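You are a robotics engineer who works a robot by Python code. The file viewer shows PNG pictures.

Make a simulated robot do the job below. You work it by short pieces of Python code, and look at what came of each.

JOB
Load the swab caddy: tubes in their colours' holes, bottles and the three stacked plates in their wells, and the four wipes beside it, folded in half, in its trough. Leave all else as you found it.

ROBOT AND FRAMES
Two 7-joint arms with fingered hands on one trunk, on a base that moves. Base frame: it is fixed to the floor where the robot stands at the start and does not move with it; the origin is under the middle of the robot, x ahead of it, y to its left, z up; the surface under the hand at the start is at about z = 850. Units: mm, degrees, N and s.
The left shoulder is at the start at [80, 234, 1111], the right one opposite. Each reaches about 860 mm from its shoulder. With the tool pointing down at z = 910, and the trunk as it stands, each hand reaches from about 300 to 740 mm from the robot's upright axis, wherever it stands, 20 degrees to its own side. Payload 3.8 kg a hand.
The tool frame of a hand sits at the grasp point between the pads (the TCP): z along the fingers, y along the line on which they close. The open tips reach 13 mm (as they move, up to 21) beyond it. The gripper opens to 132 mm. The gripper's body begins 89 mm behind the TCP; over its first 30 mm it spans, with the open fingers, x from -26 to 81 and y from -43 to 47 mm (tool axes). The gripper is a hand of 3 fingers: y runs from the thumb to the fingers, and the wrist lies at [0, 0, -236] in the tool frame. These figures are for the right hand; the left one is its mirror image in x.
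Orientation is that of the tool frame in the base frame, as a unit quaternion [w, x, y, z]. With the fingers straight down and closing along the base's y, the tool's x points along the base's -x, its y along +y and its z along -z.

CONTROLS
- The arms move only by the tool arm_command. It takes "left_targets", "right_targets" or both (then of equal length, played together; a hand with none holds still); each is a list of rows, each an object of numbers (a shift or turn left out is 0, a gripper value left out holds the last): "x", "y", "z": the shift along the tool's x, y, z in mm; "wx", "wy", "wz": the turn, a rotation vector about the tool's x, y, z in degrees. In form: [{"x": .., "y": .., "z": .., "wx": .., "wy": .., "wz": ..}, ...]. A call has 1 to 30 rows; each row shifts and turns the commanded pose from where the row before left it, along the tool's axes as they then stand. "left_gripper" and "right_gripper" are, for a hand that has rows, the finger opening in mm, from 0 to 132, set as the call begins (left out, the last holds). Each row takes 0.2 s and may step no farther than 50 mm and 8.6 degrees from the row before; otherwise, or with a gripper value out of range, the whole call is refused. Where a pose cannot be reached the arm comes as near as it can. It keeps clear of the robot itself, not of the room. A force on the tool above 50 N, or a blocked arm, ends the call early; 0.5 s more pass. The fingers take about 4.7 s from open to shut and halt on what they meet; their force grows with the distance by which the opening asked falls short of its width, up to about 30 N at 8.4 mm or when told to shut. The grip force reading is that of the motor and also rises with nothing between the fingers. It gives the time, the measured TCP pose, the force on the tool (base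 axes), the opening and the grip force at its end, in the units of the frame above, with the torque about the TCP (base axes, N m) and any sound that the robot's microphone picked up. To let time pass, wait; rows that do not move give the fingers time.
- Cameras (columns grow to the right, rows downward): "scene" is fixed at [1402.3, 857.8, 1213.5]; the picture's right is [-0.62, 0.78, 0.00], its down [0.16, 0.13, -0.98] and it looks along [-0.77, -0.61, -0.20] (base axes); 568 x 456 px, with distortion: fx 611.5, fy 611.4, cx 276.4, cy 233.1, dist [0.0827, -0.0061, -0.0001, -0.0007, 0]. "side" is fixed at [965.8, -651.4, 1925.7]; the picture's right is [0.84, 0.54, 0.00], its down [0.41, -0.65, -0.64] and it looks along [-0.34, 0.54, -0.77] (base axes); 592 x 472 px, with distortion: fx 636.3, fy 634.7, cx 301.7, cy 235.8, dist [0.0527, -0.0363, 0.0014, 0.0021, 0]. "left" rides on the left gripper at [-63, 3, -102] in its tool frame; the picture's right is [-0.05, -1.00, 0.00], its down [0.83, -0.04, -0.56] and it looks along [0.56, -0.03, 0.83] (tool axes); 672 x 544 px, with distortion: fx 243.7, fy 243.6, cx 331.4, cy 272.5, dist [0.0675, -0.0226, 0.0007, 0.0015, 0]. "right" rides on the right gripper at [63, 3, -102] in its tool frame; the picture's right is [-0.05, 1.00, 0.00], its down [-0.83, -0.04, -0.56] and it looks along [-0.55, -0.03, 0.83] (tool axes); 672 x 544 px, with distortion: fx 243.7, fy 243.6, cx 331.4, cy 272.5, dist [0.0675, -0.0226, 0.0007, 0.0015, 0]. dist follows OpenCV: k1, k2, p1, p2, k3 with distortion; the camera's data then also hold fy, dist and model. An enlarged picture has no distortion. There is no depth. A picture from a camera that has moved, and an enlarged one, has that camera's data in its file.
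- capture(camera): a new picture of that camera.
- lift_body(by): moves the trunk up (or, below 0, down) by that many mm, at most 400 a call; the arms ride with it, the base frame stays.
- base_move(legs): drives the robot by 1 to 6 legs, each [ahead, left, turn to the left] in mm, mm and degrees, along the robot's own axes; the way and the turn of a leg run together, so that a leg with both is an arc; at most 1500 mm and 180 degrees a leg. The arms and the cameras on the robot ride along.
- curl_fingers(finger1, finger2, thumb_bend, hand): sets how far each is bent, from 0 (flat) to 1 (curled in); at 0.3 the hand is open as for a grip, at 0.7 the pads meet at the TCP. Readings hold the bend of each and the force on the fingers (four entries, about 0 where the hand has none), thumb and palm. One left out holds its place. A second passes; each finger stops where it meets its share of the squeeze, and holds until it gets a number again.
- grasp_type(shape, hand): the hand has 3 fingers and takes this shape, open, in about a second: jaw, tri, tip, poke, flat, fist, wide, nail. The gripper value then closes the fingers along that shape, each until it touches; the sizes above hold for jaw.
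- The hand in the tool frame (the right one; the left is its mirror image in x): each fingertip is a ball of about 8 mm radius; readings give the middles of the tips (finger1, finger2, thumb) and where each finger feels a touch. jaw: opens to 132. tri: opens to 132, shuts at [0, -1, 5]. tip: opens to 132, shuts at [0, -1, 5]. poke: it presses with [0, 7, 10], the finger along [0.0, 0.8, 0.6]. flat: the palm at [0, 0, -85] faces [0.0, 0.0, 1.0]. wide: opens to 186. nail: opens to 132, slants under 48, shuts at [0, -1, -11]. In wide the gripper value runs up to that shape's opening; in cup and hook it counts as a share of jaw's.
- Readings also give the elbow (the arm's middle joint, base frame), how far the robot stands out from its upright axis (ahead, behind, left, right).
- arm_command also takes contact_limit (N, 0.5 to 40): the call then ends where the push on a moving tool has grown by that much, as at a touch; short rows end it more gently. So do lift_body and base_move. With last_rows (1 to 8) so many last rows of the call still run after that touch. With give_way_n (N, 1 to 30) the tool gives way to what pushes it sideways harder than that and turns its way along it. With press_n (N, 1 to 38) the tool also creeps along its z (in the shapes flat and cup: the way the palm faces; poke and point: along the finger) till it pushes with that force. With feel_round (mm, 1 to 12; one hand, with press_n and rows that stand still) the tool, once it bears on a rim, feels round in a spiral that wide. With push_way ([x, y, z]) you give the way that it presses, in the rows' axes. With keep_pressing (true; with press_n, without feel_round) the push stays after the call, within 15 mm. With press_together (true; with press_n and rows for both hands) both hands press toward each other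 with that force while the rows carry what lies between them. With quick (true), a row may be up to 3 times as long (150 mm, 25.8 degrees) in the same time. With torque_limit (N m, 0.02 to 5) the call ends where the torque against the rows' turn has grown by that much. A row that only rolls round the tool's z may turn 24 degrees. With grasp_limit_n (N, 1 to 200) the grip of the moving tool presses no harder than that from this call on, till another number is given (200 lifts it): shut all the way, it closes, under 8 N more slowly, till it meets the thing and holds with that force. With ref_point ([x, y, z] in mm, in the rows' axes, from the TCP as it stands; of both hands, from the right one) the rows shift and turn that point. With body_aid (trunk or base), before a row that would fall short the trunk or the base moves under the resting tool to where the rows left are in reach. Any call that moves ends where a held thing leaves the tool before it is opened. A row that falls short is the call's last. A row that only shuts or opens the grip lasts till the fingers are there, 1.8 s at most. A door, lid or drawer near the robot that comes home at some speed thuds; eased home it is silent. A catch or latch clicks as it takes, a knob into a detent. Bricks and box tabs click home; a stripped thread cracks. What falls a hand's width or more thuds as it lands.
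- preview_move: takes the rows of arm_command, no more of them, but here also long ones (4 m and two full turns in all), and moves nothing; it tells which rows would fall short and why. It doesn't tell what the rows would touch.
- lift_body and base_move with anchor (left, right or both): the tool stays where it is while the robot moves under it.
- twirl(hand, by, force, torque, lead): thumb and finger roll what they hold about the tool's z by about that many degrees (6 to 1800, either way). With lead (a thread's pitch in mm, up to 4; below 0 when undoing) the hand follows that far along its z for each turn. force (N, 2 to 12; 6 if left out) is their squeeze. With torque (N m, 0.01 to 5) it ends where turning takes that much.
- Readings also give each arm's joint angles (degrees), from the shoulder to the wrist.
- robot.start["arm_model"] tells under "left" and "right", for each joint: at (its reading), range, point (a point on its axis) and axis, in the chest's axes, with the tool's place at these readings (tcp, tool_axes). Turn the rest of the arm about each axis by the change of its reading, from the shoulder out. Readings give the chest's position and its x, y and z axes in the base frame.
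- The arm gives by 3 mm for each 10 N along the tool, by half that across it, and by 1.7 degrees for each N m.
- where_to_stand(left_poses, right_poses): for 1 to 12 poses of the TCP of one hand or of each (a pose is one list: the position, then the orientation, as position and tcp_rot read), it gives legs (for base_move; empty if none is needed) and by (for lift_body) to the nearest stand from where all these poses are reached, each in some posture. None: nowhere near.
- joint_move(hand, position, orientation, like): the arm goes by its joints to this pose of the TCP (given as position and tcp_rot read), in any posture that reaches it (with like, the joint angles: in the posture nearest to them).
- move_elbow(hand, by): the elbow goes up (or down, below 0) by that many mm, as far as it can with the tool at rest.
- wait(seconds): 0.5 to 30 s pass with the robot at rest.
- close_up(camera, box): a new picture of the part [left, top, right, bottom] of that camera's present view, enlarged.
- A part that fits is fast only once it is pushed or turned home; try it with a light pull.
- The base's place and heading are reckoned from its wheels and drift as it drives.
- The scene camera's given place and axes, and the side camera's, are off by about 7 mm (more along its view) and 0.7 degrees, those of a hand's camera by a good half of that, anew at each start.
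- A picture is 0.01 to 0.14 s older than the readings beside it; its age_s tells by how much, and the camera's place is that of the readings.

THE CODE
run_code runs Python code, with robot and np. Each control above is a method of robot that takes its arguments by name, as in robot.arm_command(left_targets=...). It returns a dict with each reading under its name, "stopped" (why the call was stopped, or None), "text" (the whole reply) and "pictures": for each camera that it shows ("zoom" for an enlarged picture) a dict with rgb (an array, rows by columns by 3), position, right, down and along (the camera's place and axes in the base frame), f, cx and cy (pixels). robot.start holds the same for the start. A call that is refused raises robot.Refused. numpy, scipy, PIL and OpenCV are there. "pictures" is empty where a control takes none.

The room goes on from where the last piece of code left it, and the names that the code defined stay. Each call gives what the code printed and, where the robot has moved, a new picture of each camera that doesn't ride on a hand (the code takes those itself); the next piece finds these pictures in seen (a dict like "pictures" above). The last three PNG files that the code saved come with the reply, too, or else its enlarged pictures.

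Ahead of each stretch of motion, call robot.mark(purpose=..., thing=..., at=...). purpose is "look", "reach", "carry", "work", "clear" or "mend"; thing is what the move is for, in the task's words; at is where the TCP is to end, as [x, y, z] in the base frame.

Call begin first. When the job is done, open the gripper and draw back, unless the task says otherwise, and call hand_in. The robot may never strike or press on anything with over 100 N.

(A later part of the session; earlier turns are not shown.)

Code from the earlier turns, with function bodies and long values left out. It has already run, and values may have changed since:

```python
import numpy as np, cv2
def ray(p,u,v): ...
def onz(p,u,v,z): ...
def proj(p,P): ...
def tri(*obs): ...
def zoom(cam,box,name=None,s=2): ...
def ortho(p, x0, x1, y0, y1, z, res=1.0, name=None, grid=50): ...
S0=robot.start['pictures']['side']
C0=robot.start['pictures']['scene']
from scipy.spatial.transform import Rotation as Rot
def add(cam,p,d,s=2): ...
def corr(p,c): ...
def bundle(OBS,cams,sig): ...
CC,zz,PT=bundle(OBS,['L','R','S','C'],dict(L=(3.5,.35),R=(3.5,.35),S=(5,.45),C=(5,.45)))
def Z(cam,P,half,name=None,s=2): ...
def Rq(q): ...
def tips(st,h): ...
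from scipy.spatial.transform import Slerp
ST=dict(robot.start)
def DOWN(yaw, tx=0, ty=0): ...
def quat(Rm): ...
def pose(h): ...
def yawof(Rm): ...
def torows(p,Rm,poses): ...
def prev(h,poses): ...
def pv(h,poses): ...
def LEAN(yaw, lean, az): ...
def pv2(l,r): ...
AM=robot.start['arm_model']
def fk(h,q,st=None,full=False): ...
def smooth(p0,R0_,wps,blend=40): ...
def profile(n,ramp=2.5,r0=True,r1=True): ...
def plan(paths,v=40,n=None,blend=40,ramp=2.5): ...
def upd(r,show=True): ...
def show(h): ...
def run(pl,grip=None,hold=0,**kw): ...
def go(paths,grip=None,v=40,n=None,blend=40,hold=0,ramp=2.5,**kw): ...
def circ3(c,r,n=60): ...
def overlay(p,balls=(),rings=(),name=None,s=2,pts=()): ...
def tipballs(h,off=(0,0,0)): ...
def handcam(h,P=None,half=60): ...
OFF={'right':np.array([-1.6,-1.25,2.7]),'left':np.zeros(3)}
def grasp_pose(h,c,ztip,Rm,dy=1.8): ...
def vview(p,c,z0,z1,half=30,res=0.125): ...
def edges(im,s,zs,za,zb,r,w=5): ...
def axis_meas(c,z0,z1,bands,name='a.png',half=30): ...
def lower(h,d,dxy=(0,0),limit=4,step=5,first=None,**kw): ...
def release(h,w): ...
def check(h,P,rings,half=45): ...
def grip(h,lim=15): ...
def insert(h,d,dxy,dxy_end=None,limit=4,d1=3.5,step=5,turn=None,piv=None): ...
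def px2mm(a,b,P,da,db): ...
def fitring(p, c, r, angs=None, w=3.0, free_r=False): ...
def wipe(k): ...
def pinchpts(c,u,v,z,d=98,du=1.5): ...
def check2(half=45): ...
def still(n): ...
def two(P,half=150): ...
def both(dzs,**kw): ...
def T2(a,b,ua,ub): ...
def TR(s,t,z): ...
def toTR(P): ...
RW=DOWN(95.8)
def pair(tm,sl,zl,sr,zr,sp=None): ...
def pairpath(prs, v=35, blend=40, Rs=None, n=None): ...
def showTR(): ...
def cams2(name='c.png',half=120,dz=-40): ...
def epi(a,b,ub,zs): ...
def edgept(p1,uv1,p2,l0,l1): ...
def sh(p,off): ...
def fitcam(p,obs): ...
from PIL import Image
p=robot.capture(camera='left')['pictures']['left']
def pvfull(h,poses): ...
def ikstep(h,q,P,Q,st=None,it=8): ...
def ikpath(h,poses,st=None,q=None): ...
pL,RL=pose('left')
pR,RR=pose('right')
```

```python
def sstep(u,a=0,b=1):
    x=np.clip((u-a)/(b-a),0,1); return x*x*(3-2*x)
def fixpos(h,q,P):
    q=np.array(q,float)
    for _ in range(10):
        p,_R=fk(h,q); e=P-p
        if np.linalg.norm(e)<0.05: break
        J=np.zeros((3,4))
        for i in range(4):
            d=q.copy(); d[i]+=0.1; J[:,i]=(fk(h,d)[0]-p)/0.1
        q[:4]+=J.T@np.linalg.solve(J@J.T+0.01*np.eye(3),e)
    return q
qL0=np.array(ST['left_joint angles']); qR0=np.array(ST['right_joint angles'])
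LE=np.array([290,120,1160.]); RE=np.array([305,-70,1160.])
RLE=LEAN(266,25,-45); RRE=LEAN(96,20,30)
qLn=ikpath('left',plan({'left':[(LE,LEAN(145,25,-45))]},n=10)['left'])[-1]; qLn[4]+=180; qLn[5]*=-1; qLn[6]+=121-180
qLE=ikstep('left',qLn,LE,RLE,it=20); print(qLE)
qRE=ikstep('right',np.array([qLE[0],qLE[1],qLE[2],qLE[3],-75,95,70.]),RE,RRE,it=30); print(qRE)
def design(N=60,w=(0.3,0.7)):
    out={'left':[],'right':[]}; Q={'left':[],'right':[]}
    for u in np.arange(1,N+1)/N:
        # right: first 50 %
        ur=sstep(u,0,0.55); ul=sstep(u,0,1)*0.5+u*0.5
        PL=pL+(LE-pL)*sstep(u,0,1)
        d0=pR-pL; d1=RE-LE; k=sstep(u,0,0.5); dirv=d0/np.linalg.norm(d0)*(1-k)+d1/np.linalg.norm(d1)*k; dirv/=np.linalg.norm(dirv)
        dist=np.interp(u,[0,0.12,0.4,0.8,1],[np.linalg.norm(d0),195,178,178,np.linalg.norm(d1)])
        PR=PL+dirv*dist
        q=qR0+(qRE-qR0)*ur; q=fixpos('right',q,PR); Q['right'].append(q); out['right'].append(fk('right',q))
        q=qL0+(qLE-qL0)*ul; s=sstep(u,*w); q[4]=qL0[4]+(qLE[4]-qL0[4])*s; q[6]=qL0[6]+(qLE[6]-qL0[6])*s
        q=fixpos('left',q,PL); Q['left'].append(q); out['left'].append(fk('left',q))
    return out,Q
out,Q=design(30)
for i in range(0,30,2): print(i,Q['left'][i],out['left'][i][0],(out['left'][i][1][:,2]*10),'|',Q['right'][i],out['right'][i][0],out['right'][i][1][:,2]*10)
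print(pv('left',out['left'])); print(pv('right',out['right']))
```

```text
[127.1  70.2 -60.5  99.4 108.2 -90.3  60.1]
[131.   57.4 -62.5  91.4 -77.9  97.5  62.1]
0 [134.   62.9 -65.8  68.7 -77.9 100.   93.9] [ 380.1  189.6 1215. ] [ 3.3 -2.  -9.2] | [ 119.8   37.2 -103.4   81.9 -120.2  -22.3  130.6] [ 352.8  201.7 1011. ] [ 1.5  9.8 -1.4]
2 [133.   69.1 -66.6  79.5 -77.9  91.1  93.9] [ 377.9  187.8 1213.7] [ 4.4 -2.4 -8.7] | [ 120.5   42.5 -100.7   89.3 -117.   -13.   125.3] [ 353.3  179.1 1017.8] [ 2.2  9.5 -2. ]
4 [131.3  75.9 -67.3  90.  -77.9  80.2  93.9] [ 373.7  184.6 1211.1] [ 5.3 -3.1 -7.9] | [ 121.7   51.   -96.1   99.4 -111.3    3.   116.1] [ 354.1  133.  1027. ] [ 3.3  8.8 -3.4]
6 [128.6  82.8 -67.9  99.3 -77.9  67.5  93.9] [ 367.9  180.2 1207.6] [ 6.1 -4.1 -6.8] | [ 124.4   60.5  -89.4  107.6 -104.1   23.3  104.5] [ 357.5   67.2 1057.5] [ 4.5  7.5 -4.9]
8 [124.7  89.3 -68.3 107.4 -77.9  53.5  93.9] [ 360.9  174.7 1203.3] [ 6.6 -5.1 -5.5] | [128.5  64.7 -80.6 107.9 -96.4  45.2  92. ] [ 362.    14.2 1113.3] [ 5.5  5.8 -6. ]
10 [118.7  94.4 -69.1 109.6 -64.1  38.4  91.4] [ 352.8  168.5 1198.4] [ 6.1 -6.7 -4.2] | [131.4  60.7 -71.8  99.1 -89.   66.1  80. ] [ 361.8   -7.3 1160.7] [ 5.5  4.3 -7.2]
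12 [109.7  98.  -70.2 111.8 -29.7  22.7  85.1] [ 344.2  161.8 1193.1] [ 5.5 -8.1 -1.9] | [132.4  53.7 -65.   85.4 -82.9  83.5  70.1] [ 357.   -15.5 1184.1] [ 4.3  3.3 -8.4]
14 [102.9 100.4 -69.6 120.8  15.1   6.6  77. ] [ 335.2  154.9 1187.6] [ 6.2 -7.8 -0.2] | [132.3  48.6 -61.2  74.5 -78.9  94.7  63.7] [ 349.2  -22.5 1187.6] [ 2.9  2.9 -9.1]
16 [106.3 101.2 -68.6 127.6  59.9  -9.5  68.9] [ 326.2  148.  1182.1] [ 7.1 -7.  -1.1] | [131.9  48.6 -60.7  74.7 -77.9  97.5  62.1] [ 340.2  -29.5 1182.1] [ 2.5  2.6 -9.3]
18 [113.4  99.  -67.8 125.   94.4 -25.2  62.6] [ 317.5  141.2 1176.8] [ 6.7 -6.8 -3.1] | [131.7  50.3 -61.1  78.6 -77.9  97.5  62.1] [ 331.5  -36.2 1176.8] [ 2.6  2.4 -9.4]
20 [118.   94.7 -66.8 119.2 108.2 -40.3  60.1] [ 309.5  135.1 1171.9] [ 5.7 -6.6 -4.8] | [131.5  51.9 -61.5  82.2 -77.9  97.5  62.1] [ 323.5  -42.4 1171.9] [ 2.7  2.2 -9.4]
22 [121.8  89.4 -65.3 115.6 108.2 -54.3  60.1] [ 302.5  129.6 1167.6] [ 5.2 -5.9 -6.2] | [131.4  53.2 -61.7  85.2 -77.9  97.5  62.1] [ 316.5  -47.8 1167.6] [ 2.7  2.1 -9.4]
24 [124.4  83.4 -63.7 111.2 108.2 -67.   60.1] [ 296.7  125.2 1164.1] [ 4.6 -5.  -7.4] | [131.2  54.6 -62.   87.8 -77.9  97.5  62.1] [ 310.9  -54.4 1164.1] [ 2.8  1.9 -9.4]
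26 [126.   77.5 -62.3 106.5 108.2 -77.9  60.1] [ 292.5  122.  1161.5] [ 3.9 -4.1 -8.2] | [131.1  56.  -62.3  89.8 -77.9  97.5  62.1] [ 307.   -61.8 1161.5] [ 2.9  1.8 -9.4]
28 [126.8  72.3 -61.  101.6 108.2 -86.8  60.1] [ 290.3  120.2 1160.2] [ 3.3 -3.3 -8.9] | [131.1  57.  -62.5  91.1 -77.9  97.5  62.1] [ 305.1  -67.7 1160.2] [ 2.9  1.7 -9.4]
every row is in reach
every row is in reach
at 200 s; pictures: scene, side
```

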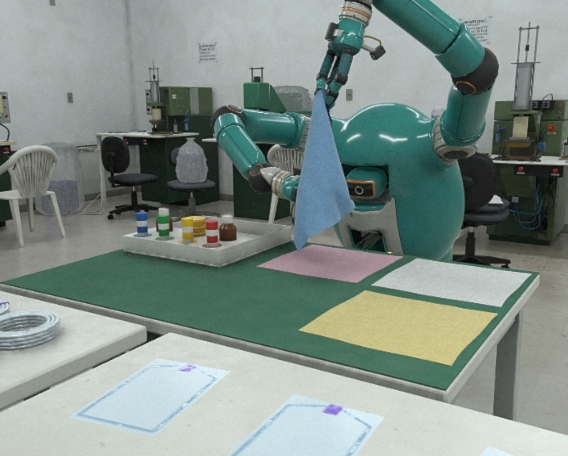

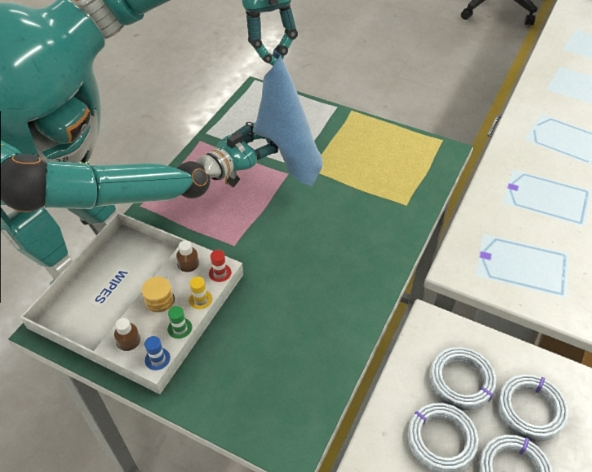

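```python
outF,QF=design(300)
def resamp(outF,i0,i1,vmax=30,wmax=8.0,ramp=2.0):
    start={h:(outF[h][i0-1] if i0>0 else pose(h)) for h in outF}
    seq={h:[start[h]]+outF[h][i0:i1] for h in outF}
    ds=np.zeros(i1-i0)
    for h in seq:
        P=np.array([s[0] for s in seq[h]]); R=Rot.from_matrix(np.array([s[1] for s in seq[h]]))
        ds=np.maximum(ds,np.maximum(np.linalg.norm(np.diff(P,axis=0),axis=1)/vmax,np.degrees((R[:-1].inv()*R[1:]).magnitude())/wmax))
    S=np.concatenate([[0],np.cumsum(ds+1e-6)]); k=1
    while profile(k,ramp)[1]*S[-1]>1: k+=1
    res={}
    for h in seq:
        P=np.array([s[0] for s in seq[h]]); sl=Slerp(S,Rot.from_matrix(np.array([s[1] for s in seq[h]])))
        res[h]=[(np.array([np.interp(u*S[-1],S,P[:,j]) for j in range(3)]),sl(min(u*S[-1],S[-1])).as_matrix()) for u in profile(k,ramp)[0]]
    return res
pl1=resamp(outF,0,95,vmax=25); print(len(pl1['left']), pv2(pl1['left'],pl1['right']))
print([round(float(np.linalg.norm(a[0]-b[0]))) for a,b in zip(pl1['left'],pl1['right'])])
robot.mark(purpose='mend',thing='blue wipe',at=list(pl1['right'][-1][0]))
r=run(pl1); print(QF['left'][94],QF['right'][94])
a,b=two(np.array([360,90,1080.]),200)
```

```text
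12 every row is in reach
[207, 201, 195, 193, 191, 190, 189, 187, 186, 185, 184, 183]
t: 202.6 | stopped: None t 202.6
left pos [ 358.4  173.4 1202.4] yaw 135.3 zaxis [0.662, -0.54, -0.52] F [0.3, 0.2, -0.2] T [0.0, 0.02, -0.05] w 0.0 gf 20.0 ff [0.1, 0.0, 0.1, 0.0, 0.0, 0.0] 
   tips [[-11.7, 0.9, 5.3], [12.0, 3.9, 4.9], [0.3, -2.7, 4.2]] q [112.6, 88.6, -53.8, 108.3, -79.9, 54.6, 94.7]
right pos [ 363.     7.1 1127.9] yaw 70.5 zaxis [0.562, 0.532, -0.633] F [1.9, 0.9, 0.3] T [-0.1, 0.25, 0.1] w 0.0 gf 19.8 ff [0.1, 0.0, 0.0, 0.0, 0.0, 0.1] 
   tips [[11.5, 1.0, 5.4], [-11.8, 4.0, 5.5], [-0.3, -5.5, 5.4]] q [153.4, 62.8, -110.5, 105.9, -81.5, 32.3, 87.5]
[123.4  90.7 -68.4 108.7 -77.   49.8  93.7] [129.4  64.4 -78.3 106.5 -94.5  50.6  88.9]
at 203 s; pictures: scene, side, a.png, b.png
```

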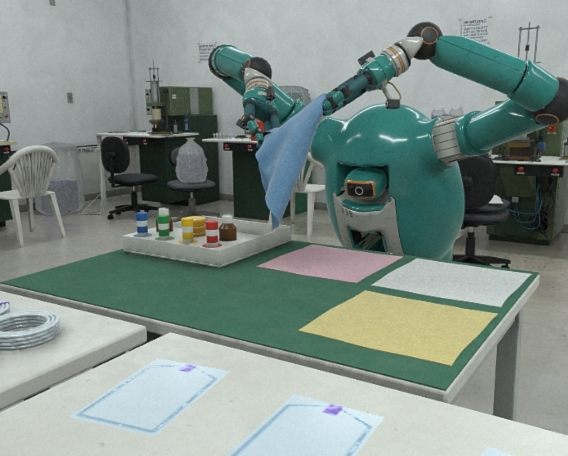

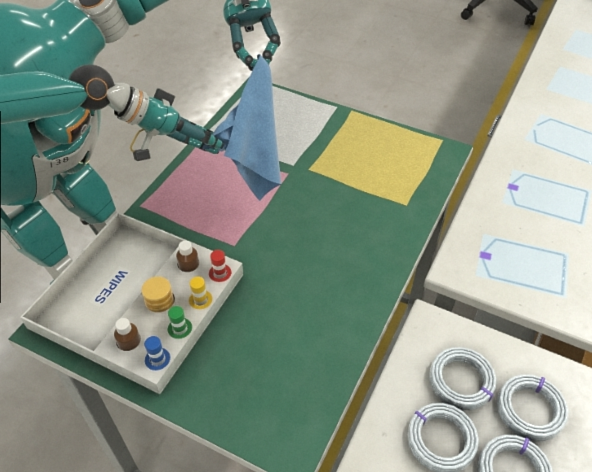

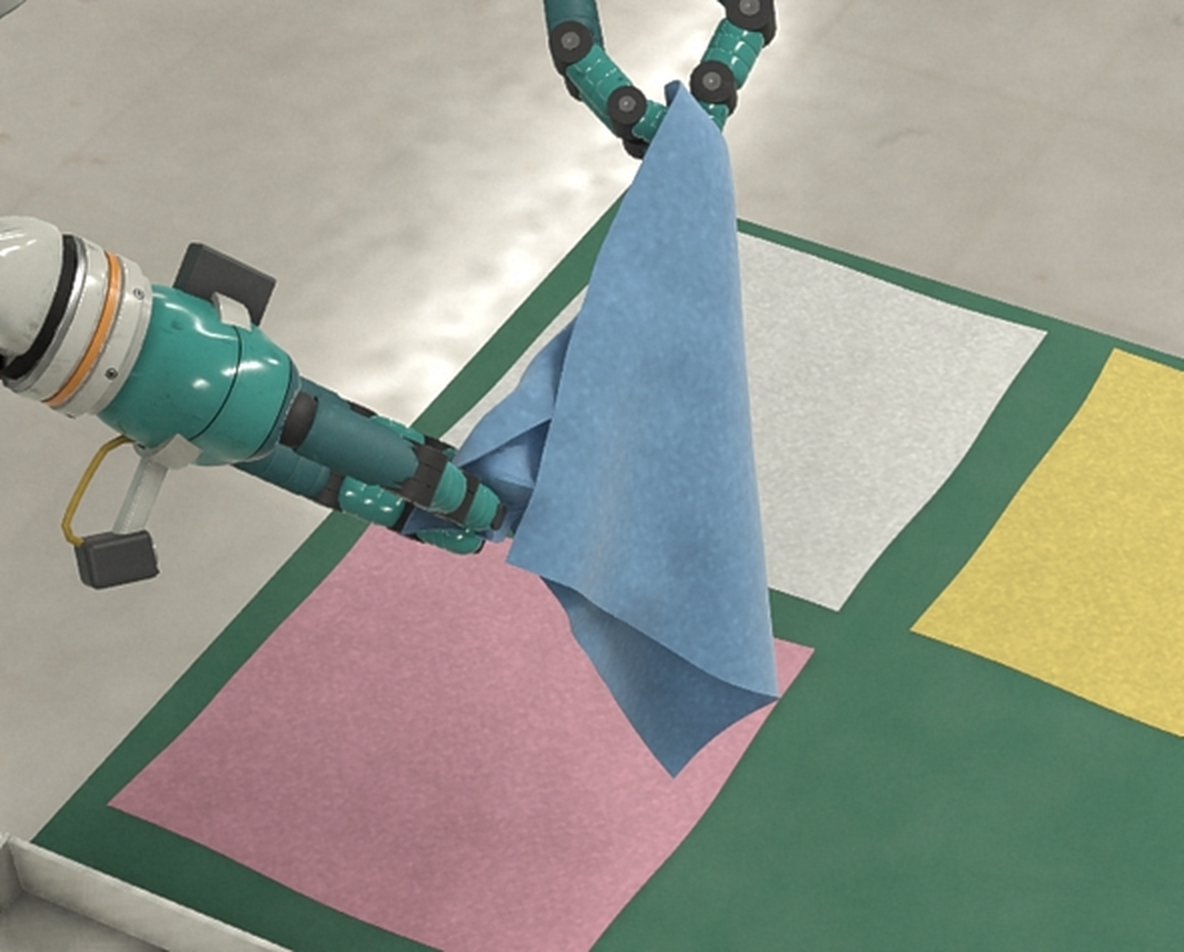

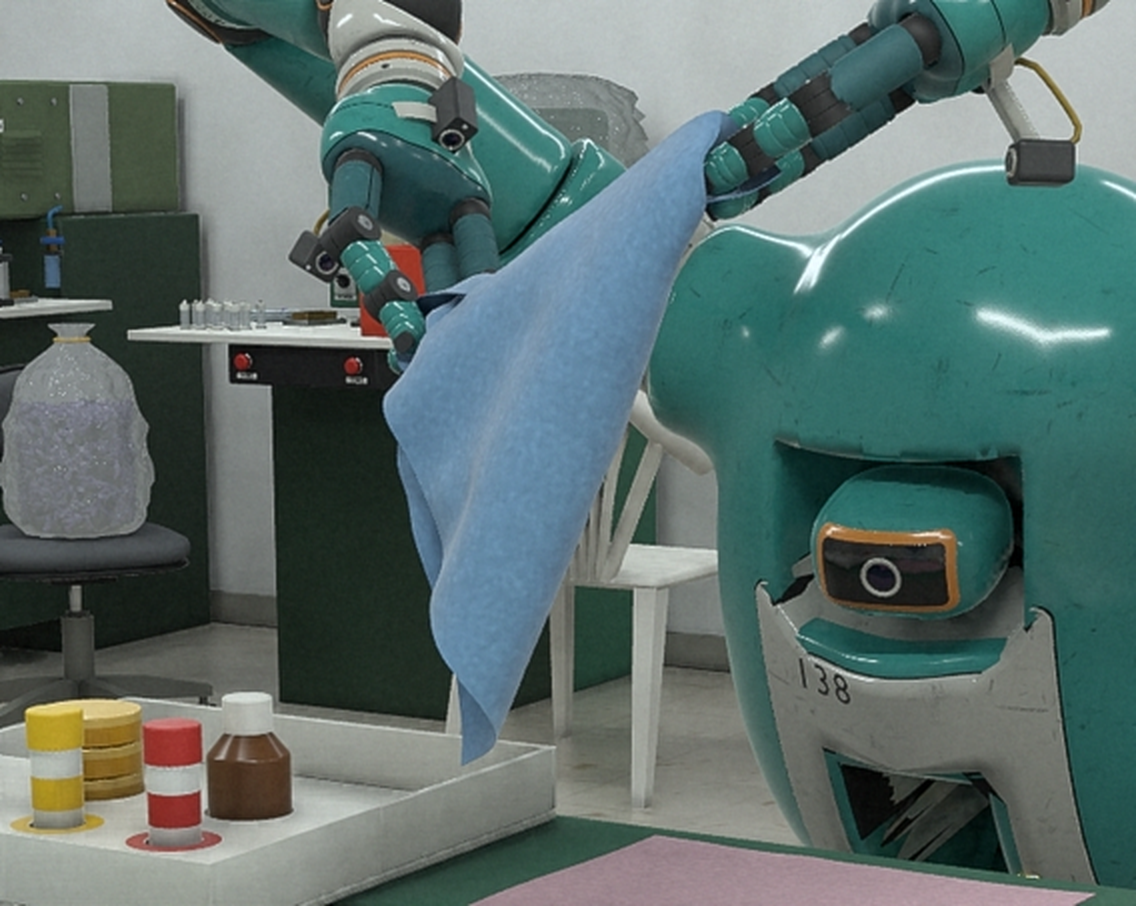

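```python
qL0=np.array(ST['left_joint angles']); qR0=np.array(ST['right_joint angles']); pL,RL=pose('left'); pR,RR=pose('right')
def design2(N=200):
    out={'left':[],'right':[]}; Q=[]
    slR=Slerp([0,1],Rot.from_matrix(np.array([RR,RRE])))
    for u in np.arange(1,N+1)/N:
        PL=pL+(LE-pL)*u
        d0=pR-pL; d1=RE-LE; k=u; dirv=d0/np.linalg.norm(d0)*(1-k)+d1/np.linalg.norm(d1)*k; dirv/=np.linalg.norm(dirv)
        dist=np.interp(u,[0,0.2,0.7,1],[np.linalg.norm(d0),178,180,np.linalg.norm(d1)])
        out['right'].append((PL+dirv*dist,slR(u).as_matrix()))
        q=qL0+(qLE-qL0)*u; s=sstep(u,0.03,0.72); q[4]=qL0[4]+(qLE[4]-qL0[4])*s; q[6]=qL0[6]+(qLE[6]-qL0[6])*s
        q=fixpos('left',q,PL); Q.append(q); out['left'].append(fk('left',q))
    return out,Q
outF,QF=design2()
pl2=resamp(outF,0,200,vmax=25,wmax=8.4,ramp=1.5); print(len(pl2['left']))
if len(pl2['left'])<=30: print(pv2(pl2['left'],pl2['right']))
else: print(pv2(pl2['left'][1::2],pl2['right'][1::2]))
print(ikpath('left',pl2['left'])[::3])
```

```text
26
every row is in reach
[[ 110.    90.7  -53.3  111.   -80.1   49.1   94.8]
 [  98.5   95.3  -50.4  112.6  -61.3   31.2   93.3]
 [  89.3   96.7  -47.2  114.6  -43.1   20.    95.4]
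 [  85.    98.2  -47.3  119.5  -31.6    8.8  105.8]
 [ 113.1  101.7  -79.6  126.1  -22.8   -3.   122. ]
 [ 158.   100.  -124.7  128.9   19.8   -8.8  106.8]
 [ 194.    81.8 -164.7  123.9   60.9    2.4  100.8]
 [ 197.2   43.2 -185.5  112.9   56.    37.7  135.8]
 [ 193.6   22.  -189.7  100.5   41.1   56.6  155.4]]
at 203 s; pictures: scene, side
```

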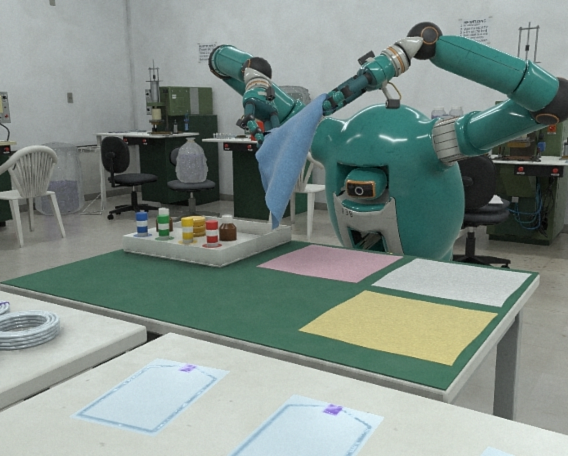

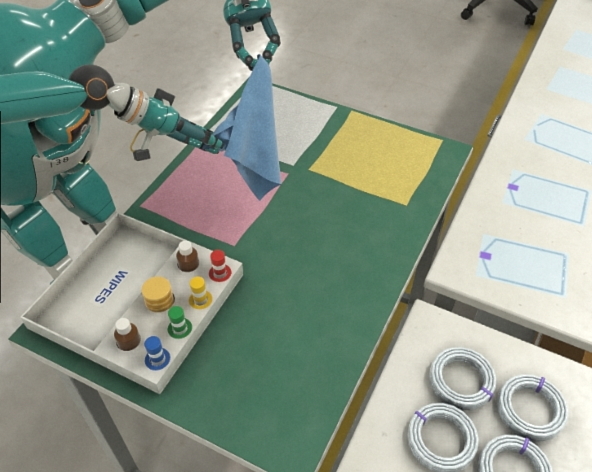

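```python
t1=pv('left',pl2['left']+[(LE,LEAN(340,25,-45))]); t2=pv('left',pl2['left']+[(TR(30,103,1135),DOWN(266)),(TR(150,103,975),DOWN(250)),(TR(40,103,892),DOWN(240))]); print(t1,t2)
if t1.startswith('every'):
    robot.mark(purpose='mend',thing='blue wipe',at=list(LE))
    r=run(pl2)
    a,b=two(np.array([300,30,1060.]),200)
```

```text
every row is in reach left hand would fall short: row 27, 28, 29 (row 27: the arm would meet the other arm; short by 130.0 mm and 12.0 degrees; another posture of the arm reaches the last pose; with body_aid the robot looks for a place from which the rows are in reach)
t: 209.1 | stopped: None t 209.1
left pos [ 290.2  119.7 1160.6] yaw -91.1 zaxis [0.302, -0.3, -0.905] F [0.2, -0.1, -0.1] T [0.0, 0.01, -0.02] w 0.0 gf 20.1 ff [0.0, 0.0, 0.1, 0.1, 0.1, 0.0] 
   tips [[-12.4, 4.5, 6.0], [11.8, 3.2, 4.1], [0.4, -1.0, 2.8]] q [151.7, 73.5, -95.6, 99.6, 121.1, -74.7, 52.9]
right pos [ 304.5  -70.6 1160.1] yaw 94.8 zaxis [0.294, 0.171, -0.941] F [1.9, 0.5, 0.2] T [-0.06, 0.31, 0.03] w 0.0 gf 19.7 ff [0.0, 0.1, 0.0, 0.1, 0.0, 0.1] 
   tips [[11.6, 1.2, 4.6], [-11.8, 4.0, 5.5], [-0.3, -5.5, 5.4]] q [153.7, 60.7, -97.3, 91.6, -60.7, 79.1, 54.8]
at 210 s; pictures: scene, side, a.png, b.png
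```

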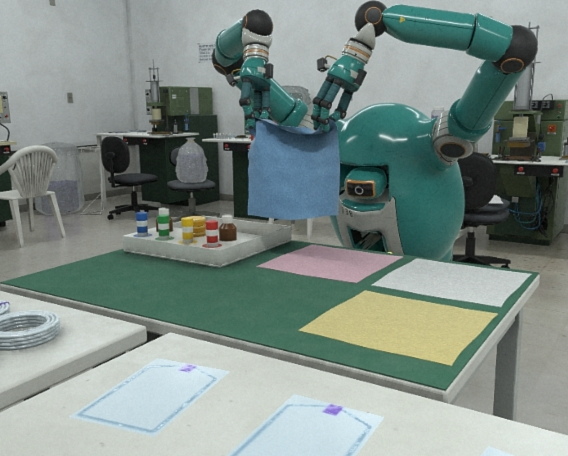

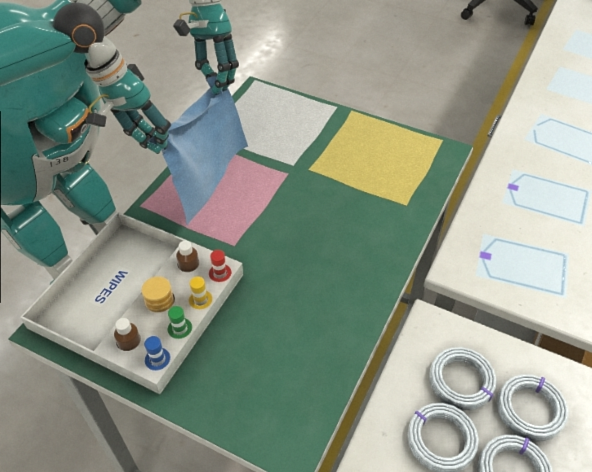

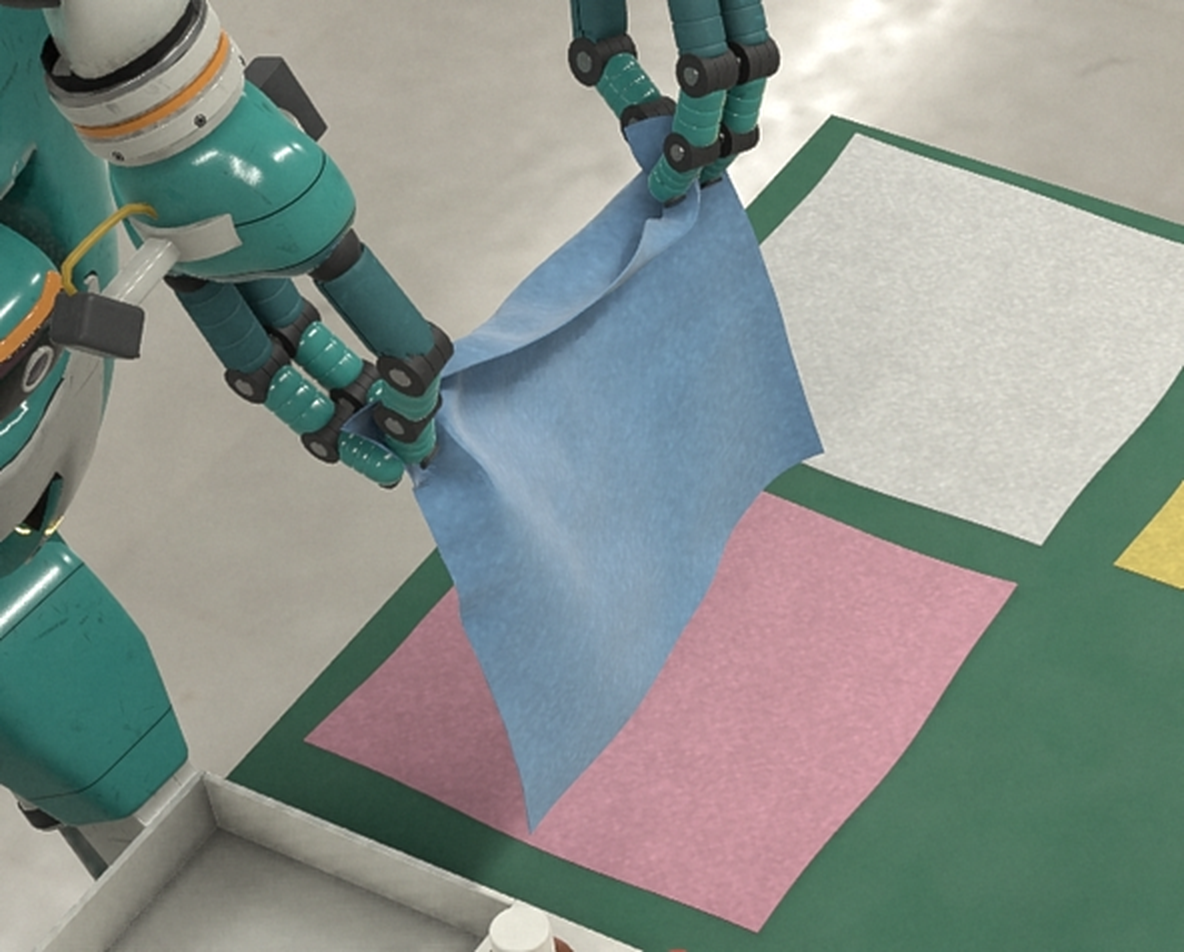

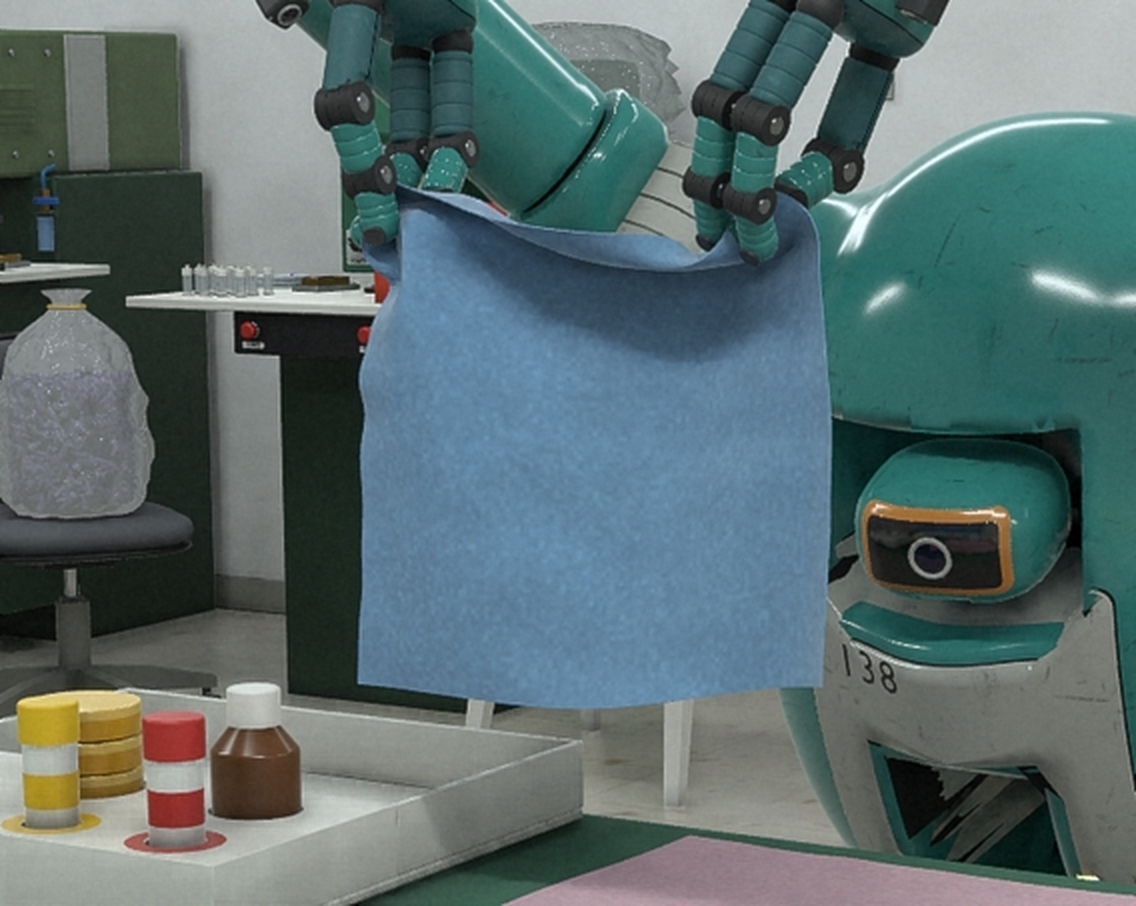

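```python
a,b=two(np.array([300,30,1060.]),200)
BR=T2(a,b,(531,832),(358,683)); BL=T2(a,b,(823,452),(824,685)); print(np.linalg.norm(BR-BL), toTR(BR),toTR(BL)); showTR()
ims=[]
for h in('left','right'):
    p=robot.close_up(camera=h,box=[200,130,470,350])['pictures']['zoom']; ims.append(np.array(Image.fromarray(p['rgb']).resize((740,600))))
Image.fromarray(np.hstack(ims)).save('h.png')
ims=[]
for h in('left','right'):
    row=[]
    for cam in('side','scene'):
        p=Z(cam,pose(h)[0],55,None); row.append(np.array(Image.fromarray(p['rgb']).resize((700,560))))
    ims.append(np.vstack(row))
Image.fromarray(np.hstack(ims)).save('z.png')
```

```text
[329.5 -69.6 952.2] [0.5, 0.5]
[310.2 168.9 973.3] [0.4, 0.4]
240.23998839768134 [184.1 143.8 952.2] [189.5 383.1 973.3]
left s,t,z [ 165.   331.1 1159.6]
right s,t,z [ 156.2  145.2 1162.6]
at 210 s; pictures: b.png, h.png, z.png
```

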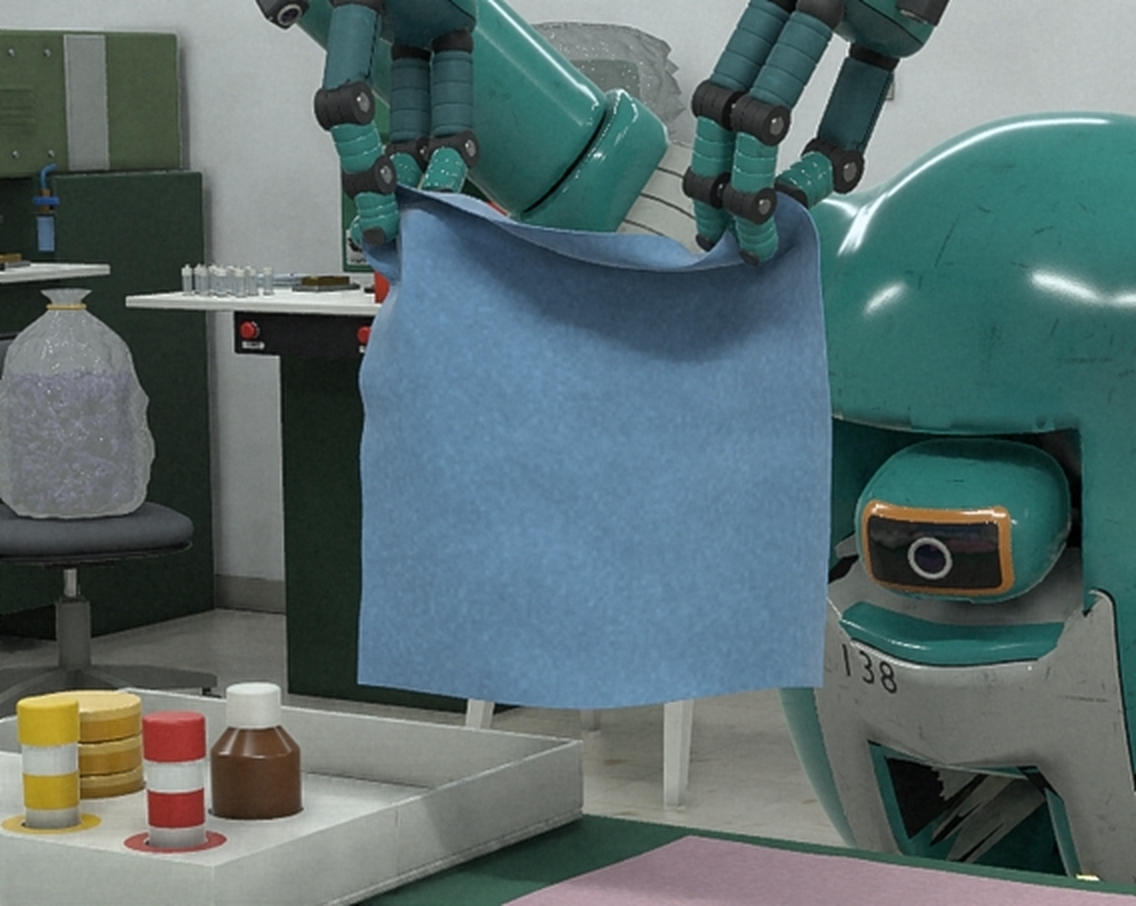

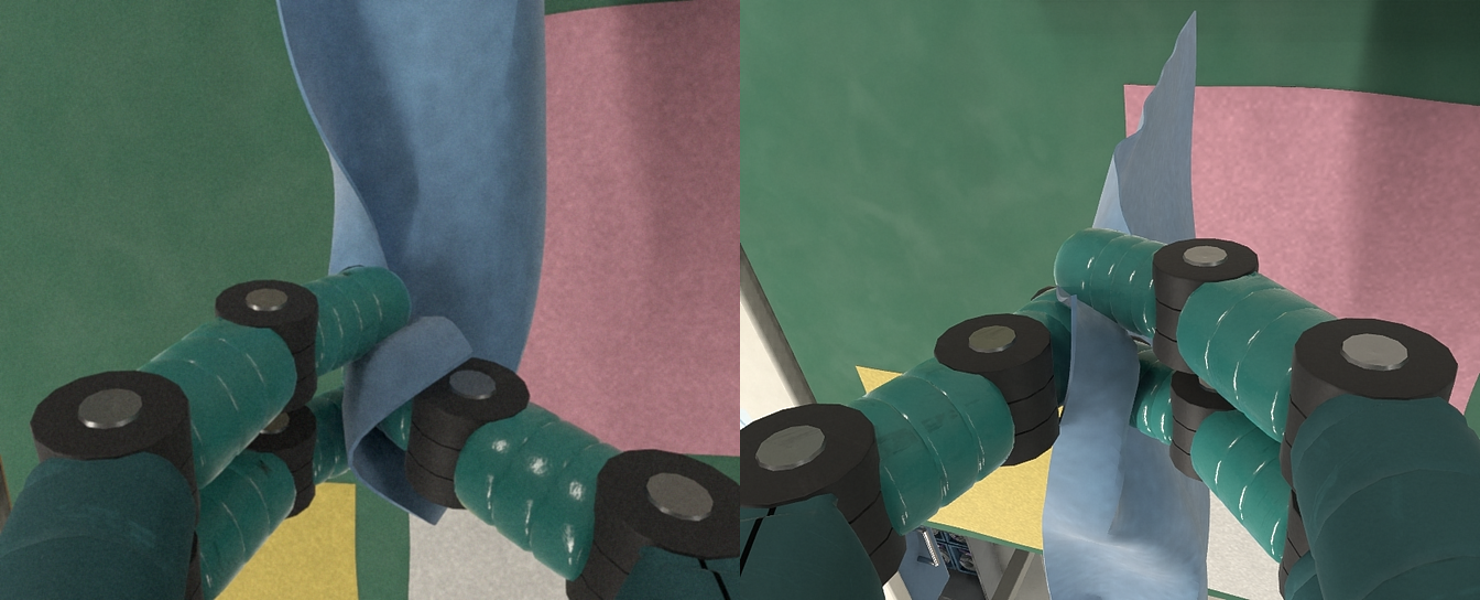

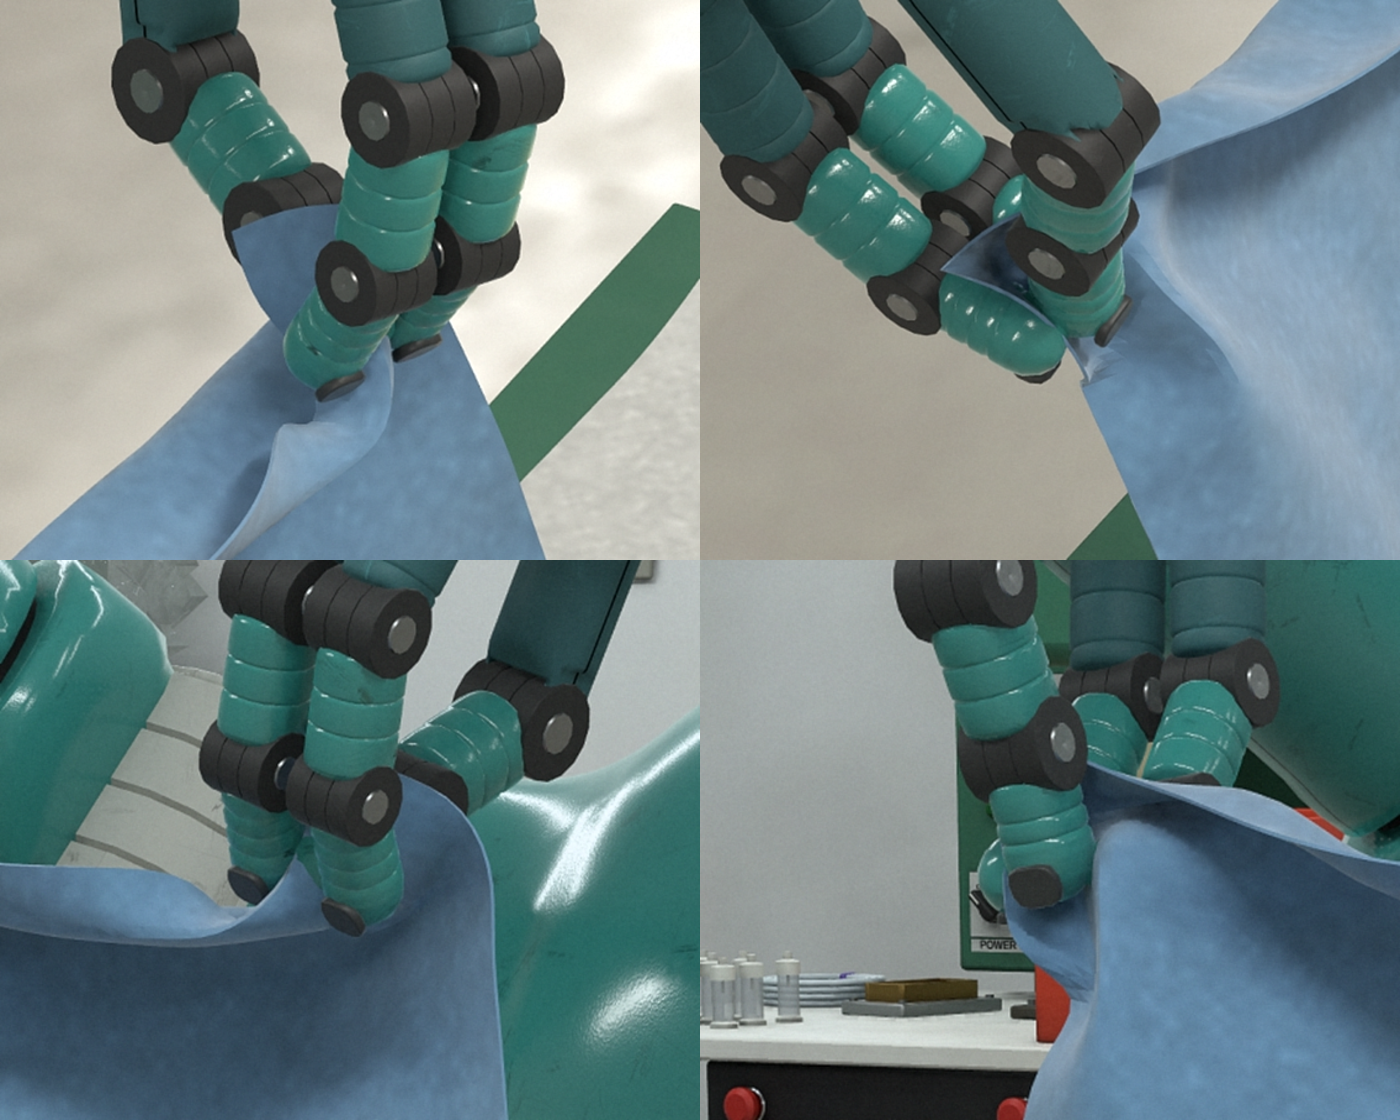

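```python
SP=188
RLa=LEAN(272,45,282); RRa=LEAN(95.8,5,6)
prs=[pair(170,90,1150,85,1156),pair(0,25,1128,25,1134),pair(-2,18,1092,18,1098)]
Rs=[{'left':LEAN(270,35,295),'right':LEAN(95.8,14,20)},{'left':RLa,'right':RRa},{'left':RLa,'right':RRa}]
pl=pairpath(prs,v=26,blend=[60,20],Rs=Rs); print(len(pl['left']))
fut=[pair(0,110,975,110,980),pair(0,40,890,40,890)]
print(pv2(pl['left']+[(f['left'],RLa) for f in fut],pl['right']+[(f['right'],RW) for f in fut]))
robot.mark(purpose='carry',thing='blue wipe',at=list(prs[-1]['right']))
r=run(pl,hold=2); showTR()
a,b=two(TR(30,0,980),200)
```

```text
15
every row is in reach
t: 213.0 | stopped: None t 213.0
left pos [ 168.8 -132.5 1092.5] yaw -85.4 zaxis [0.146, -0.691, -0.708] F [0.2, 0.3, 0.0] T [0.01, 0.0, -0.03] w 0.0 gf 20.4 ff [0.0, 0.0, 0.0, 0.1, 0.1, 0.0] 
   tips [[-12.4, 4.5, 6.0], [11.8, 3.2, 4.1], [0.4, -1.0, 2.8]] q [151.6, 53.0, -98.3, 117.8, 114.8, -29.2, 94.8]
right pos [ 191.9 -324.6 1095.7] yaw 95.8 zaxis [0.086, 0.006, -0.996] F [1.7, 0.1, 0.4] T [0.02, 0.29, 0.0] w 0.0 gf 19.9 ff [0.0, 0.0, 0.0, 0.1, 0.0, 0.0] 
   tips [[11.6, 1.2, 4.6], [-11.8, 4.0, 5.5], [-0.3, -5.5, 5.4]] q [145.2, 99.2, -92.4, 113.7, -64.1, 100.6, 40.1]
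left s,t,z [  18.3   92.7 1091.5]
right s,t,z [  18.   -95.9 1098.2]
Traceback (most recent call last):
  File "code82", line 10, in <module>
    a,b=two(TR(30,0,980),200)
        ~~~^^^^^^^^^^^^^^^^^^
  File "code41", line 5, in two
    a=Z('side',P,half,'a.png'); b=Z('scene',P,half,'b.png'); return a,b
  File "code6", line 6, in Z
    p=zoom(cam,[int(u-h*a),int(v-h),int(u+h*a),int(v+h)],name,s)
  File "code2", line 28, in zoom
    p=robot.close_up(camera=cam,box=box)['pictures']['zoom']
      ~~~~~~~~~~~~~~^^^^^^^^^^^^^^^^^^^^
Refused: -47 is not a number from 0 to 592
at 213 s; pictures: scene, side
```

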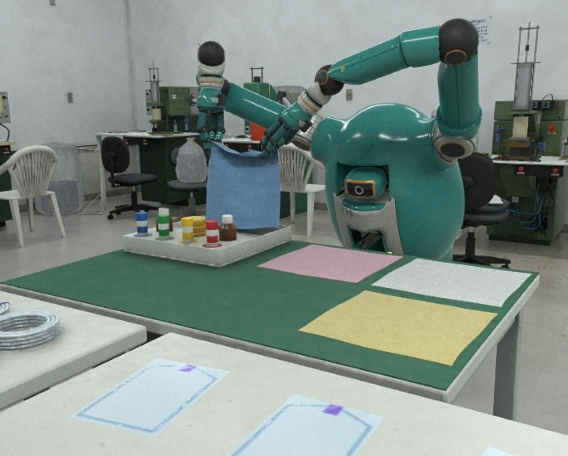

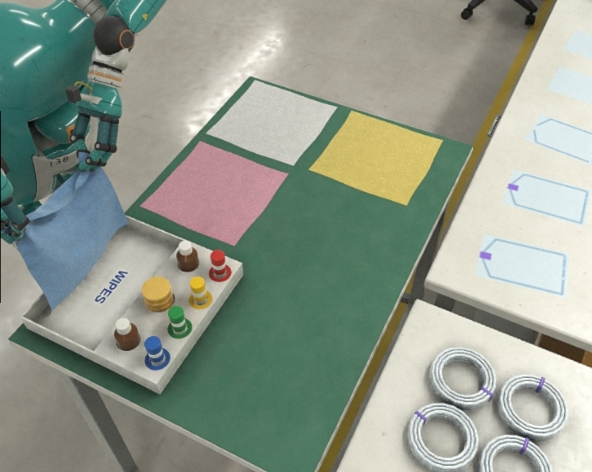

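```python
def Z(cam,P,half,name=None,s=2):
    base={'side':S0,'scene':C0}[cam]; c=CC['S' if cam=='side' else 'C']
    pc=corr(base,c); u,v=proj(pc,P)[0]; d=np.linalg.norm(np.array(P)-pc['position']); H,W=base['rgb'].shape[:2]
    h=max(half*base['f']/d,8); a=592/476
    u=np.clip(u,h*a+1,W-h*a-1); v=np.clip(v,h+1,H-h-1)
    p=zoom(cam,[int(u-h*a),int(v-h),int(u+h*a),int(v+h)],name,s)
    return corr(p,c)
def hands(name='h.png'):
    ps={h:robot.capture(camera=h)['pictures'][h] for h in('left','right')}
    Image.fromarray(np.hstack([np.array(Image.fromarray(ps[h]['rgb']).resize((1008,816),Image.BICUBIC)) for h in ps])).save(name); return ps
a,b=two(TR(30,0,980),170); ps=hands()
```

```text
at 213 s; pictures: a.png, b.png
```

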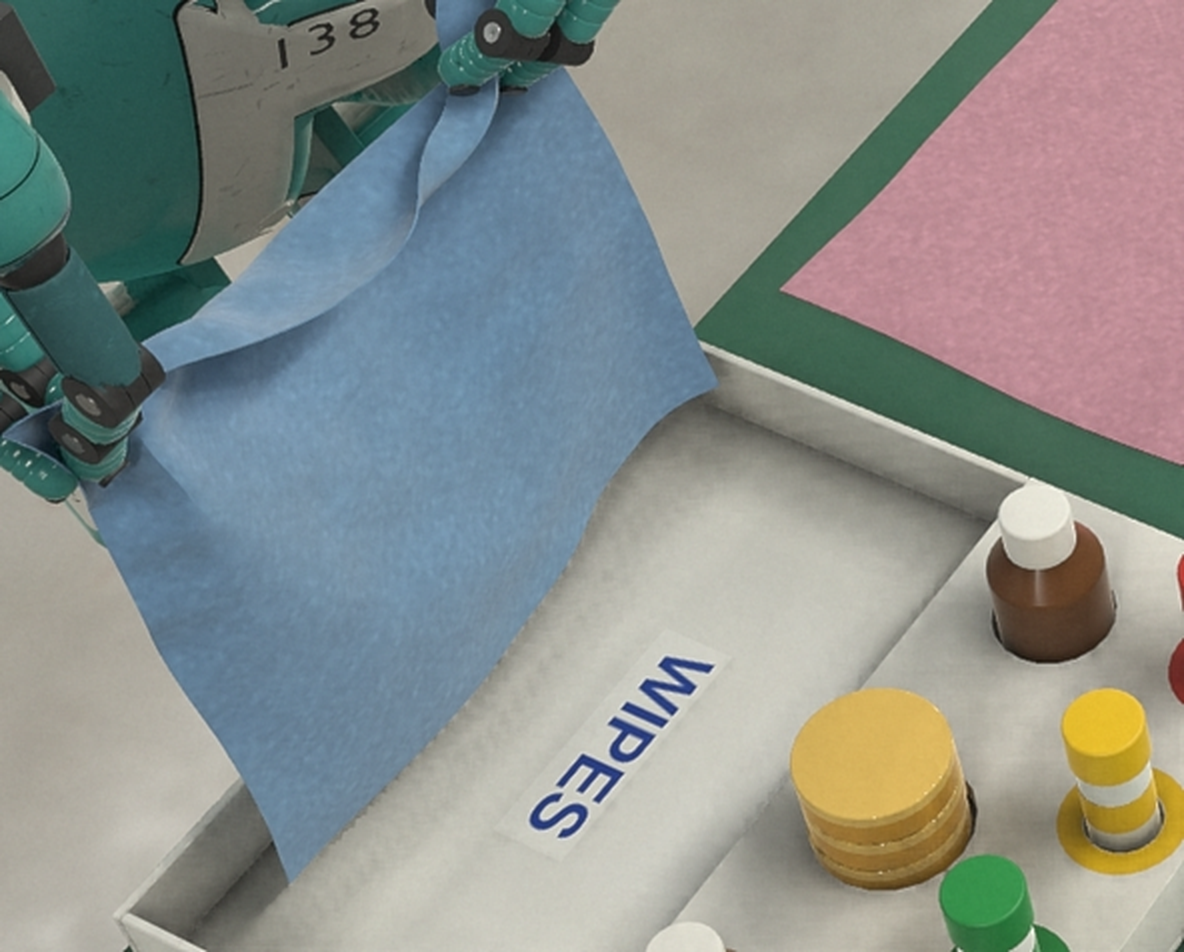

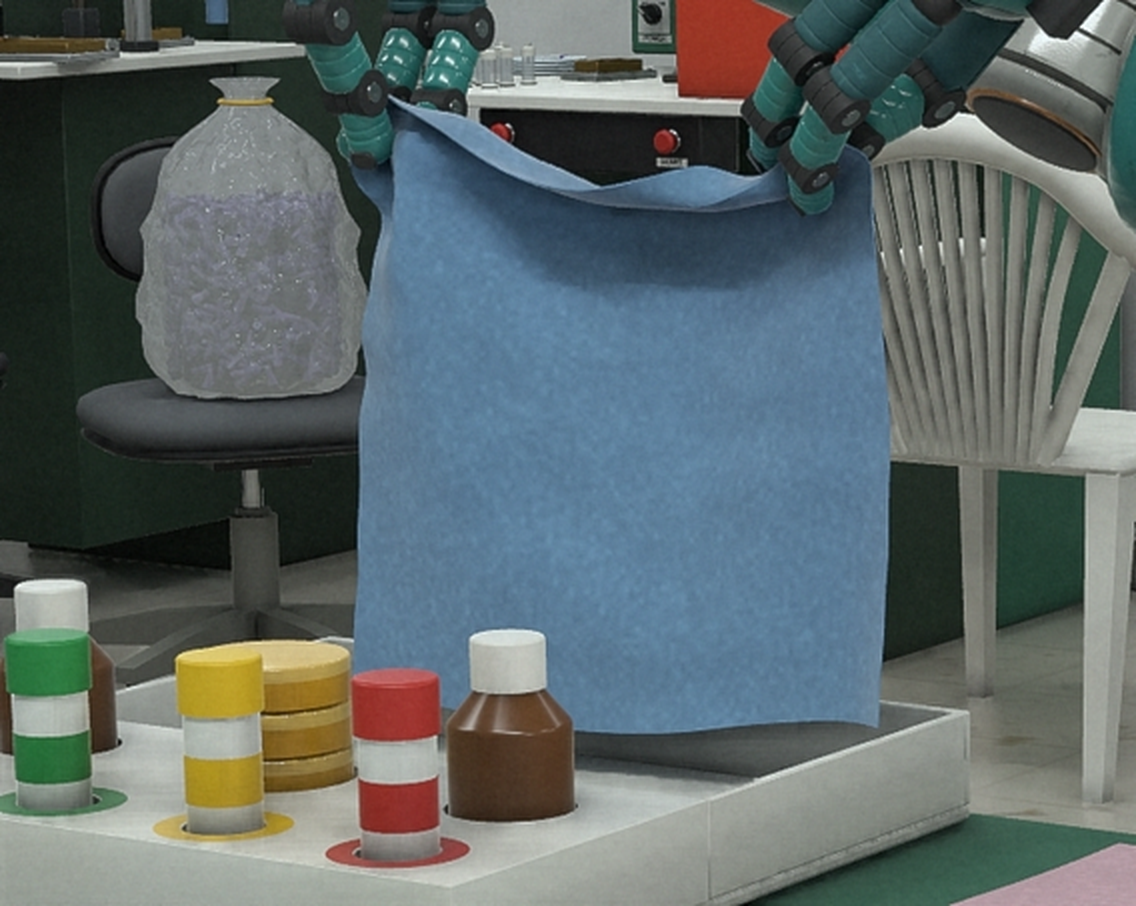

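```python
BL=T2(a,b,(718,383),(878,727)); print(toTR(BL))
def c1(uv): return ((uv[0]+.5)/2-.5,(uv[1]+.5)/2-.5)
for z in(870,880,890,900):
    X=onz(a,*c1((290,885)),z); print(z,toTR(X),(proj(b,X)[0]+.5)*2-.5)
for uv in((400,775),(500,662),(600,495)):
  for z in(875,885): print(uv,z,toTR(onz(a,*c1(uv),z)))
for uv,z in(((700,345),891.8),((128,912),891.8),((660,415),858),((205,920),858)): print(uv,toTR(onz(a,*c1(uv),z)))
Image.open('h.png').save('h2.png')
```

```text
[179.9 -94.  891.4] [0.6, 0.6]
[ 32.8 135.  891.4]
870 [  22.9 -104.5  870. ] [372.8 713.5]
880 [  29.9 -108.3  880. ] [352.9 690.5]
890 [  37.  -112.1  890. ] [332.9 667.4]
900 [  44.  -115.8  900. ] [312.8 644. ]
(400, 775) 875 [ 30.3 -53.3 875. ]
(400, 775) 885 [ 37.3 -57.6 885. ]
(500, 662) 875 [ 30.4   1.9 875. ]
(500, 662) 885 [ 37.4  -2.9 885. ]
(600, 495) 875 [ 14.4  80.7 875. ]
(600, 495) 885 [ 21.6  75.1 885. ]
(700, 345) [ 14.8 148.  891.8]
(128, 912) [  -3.2 -145.4  891.8]
(660, 415) [ -1.7 132.9 858. ]
(205, 920) [  -2.3 -124.3  858. ]
at 213 s; pictures: none, as the robot has not moved
```

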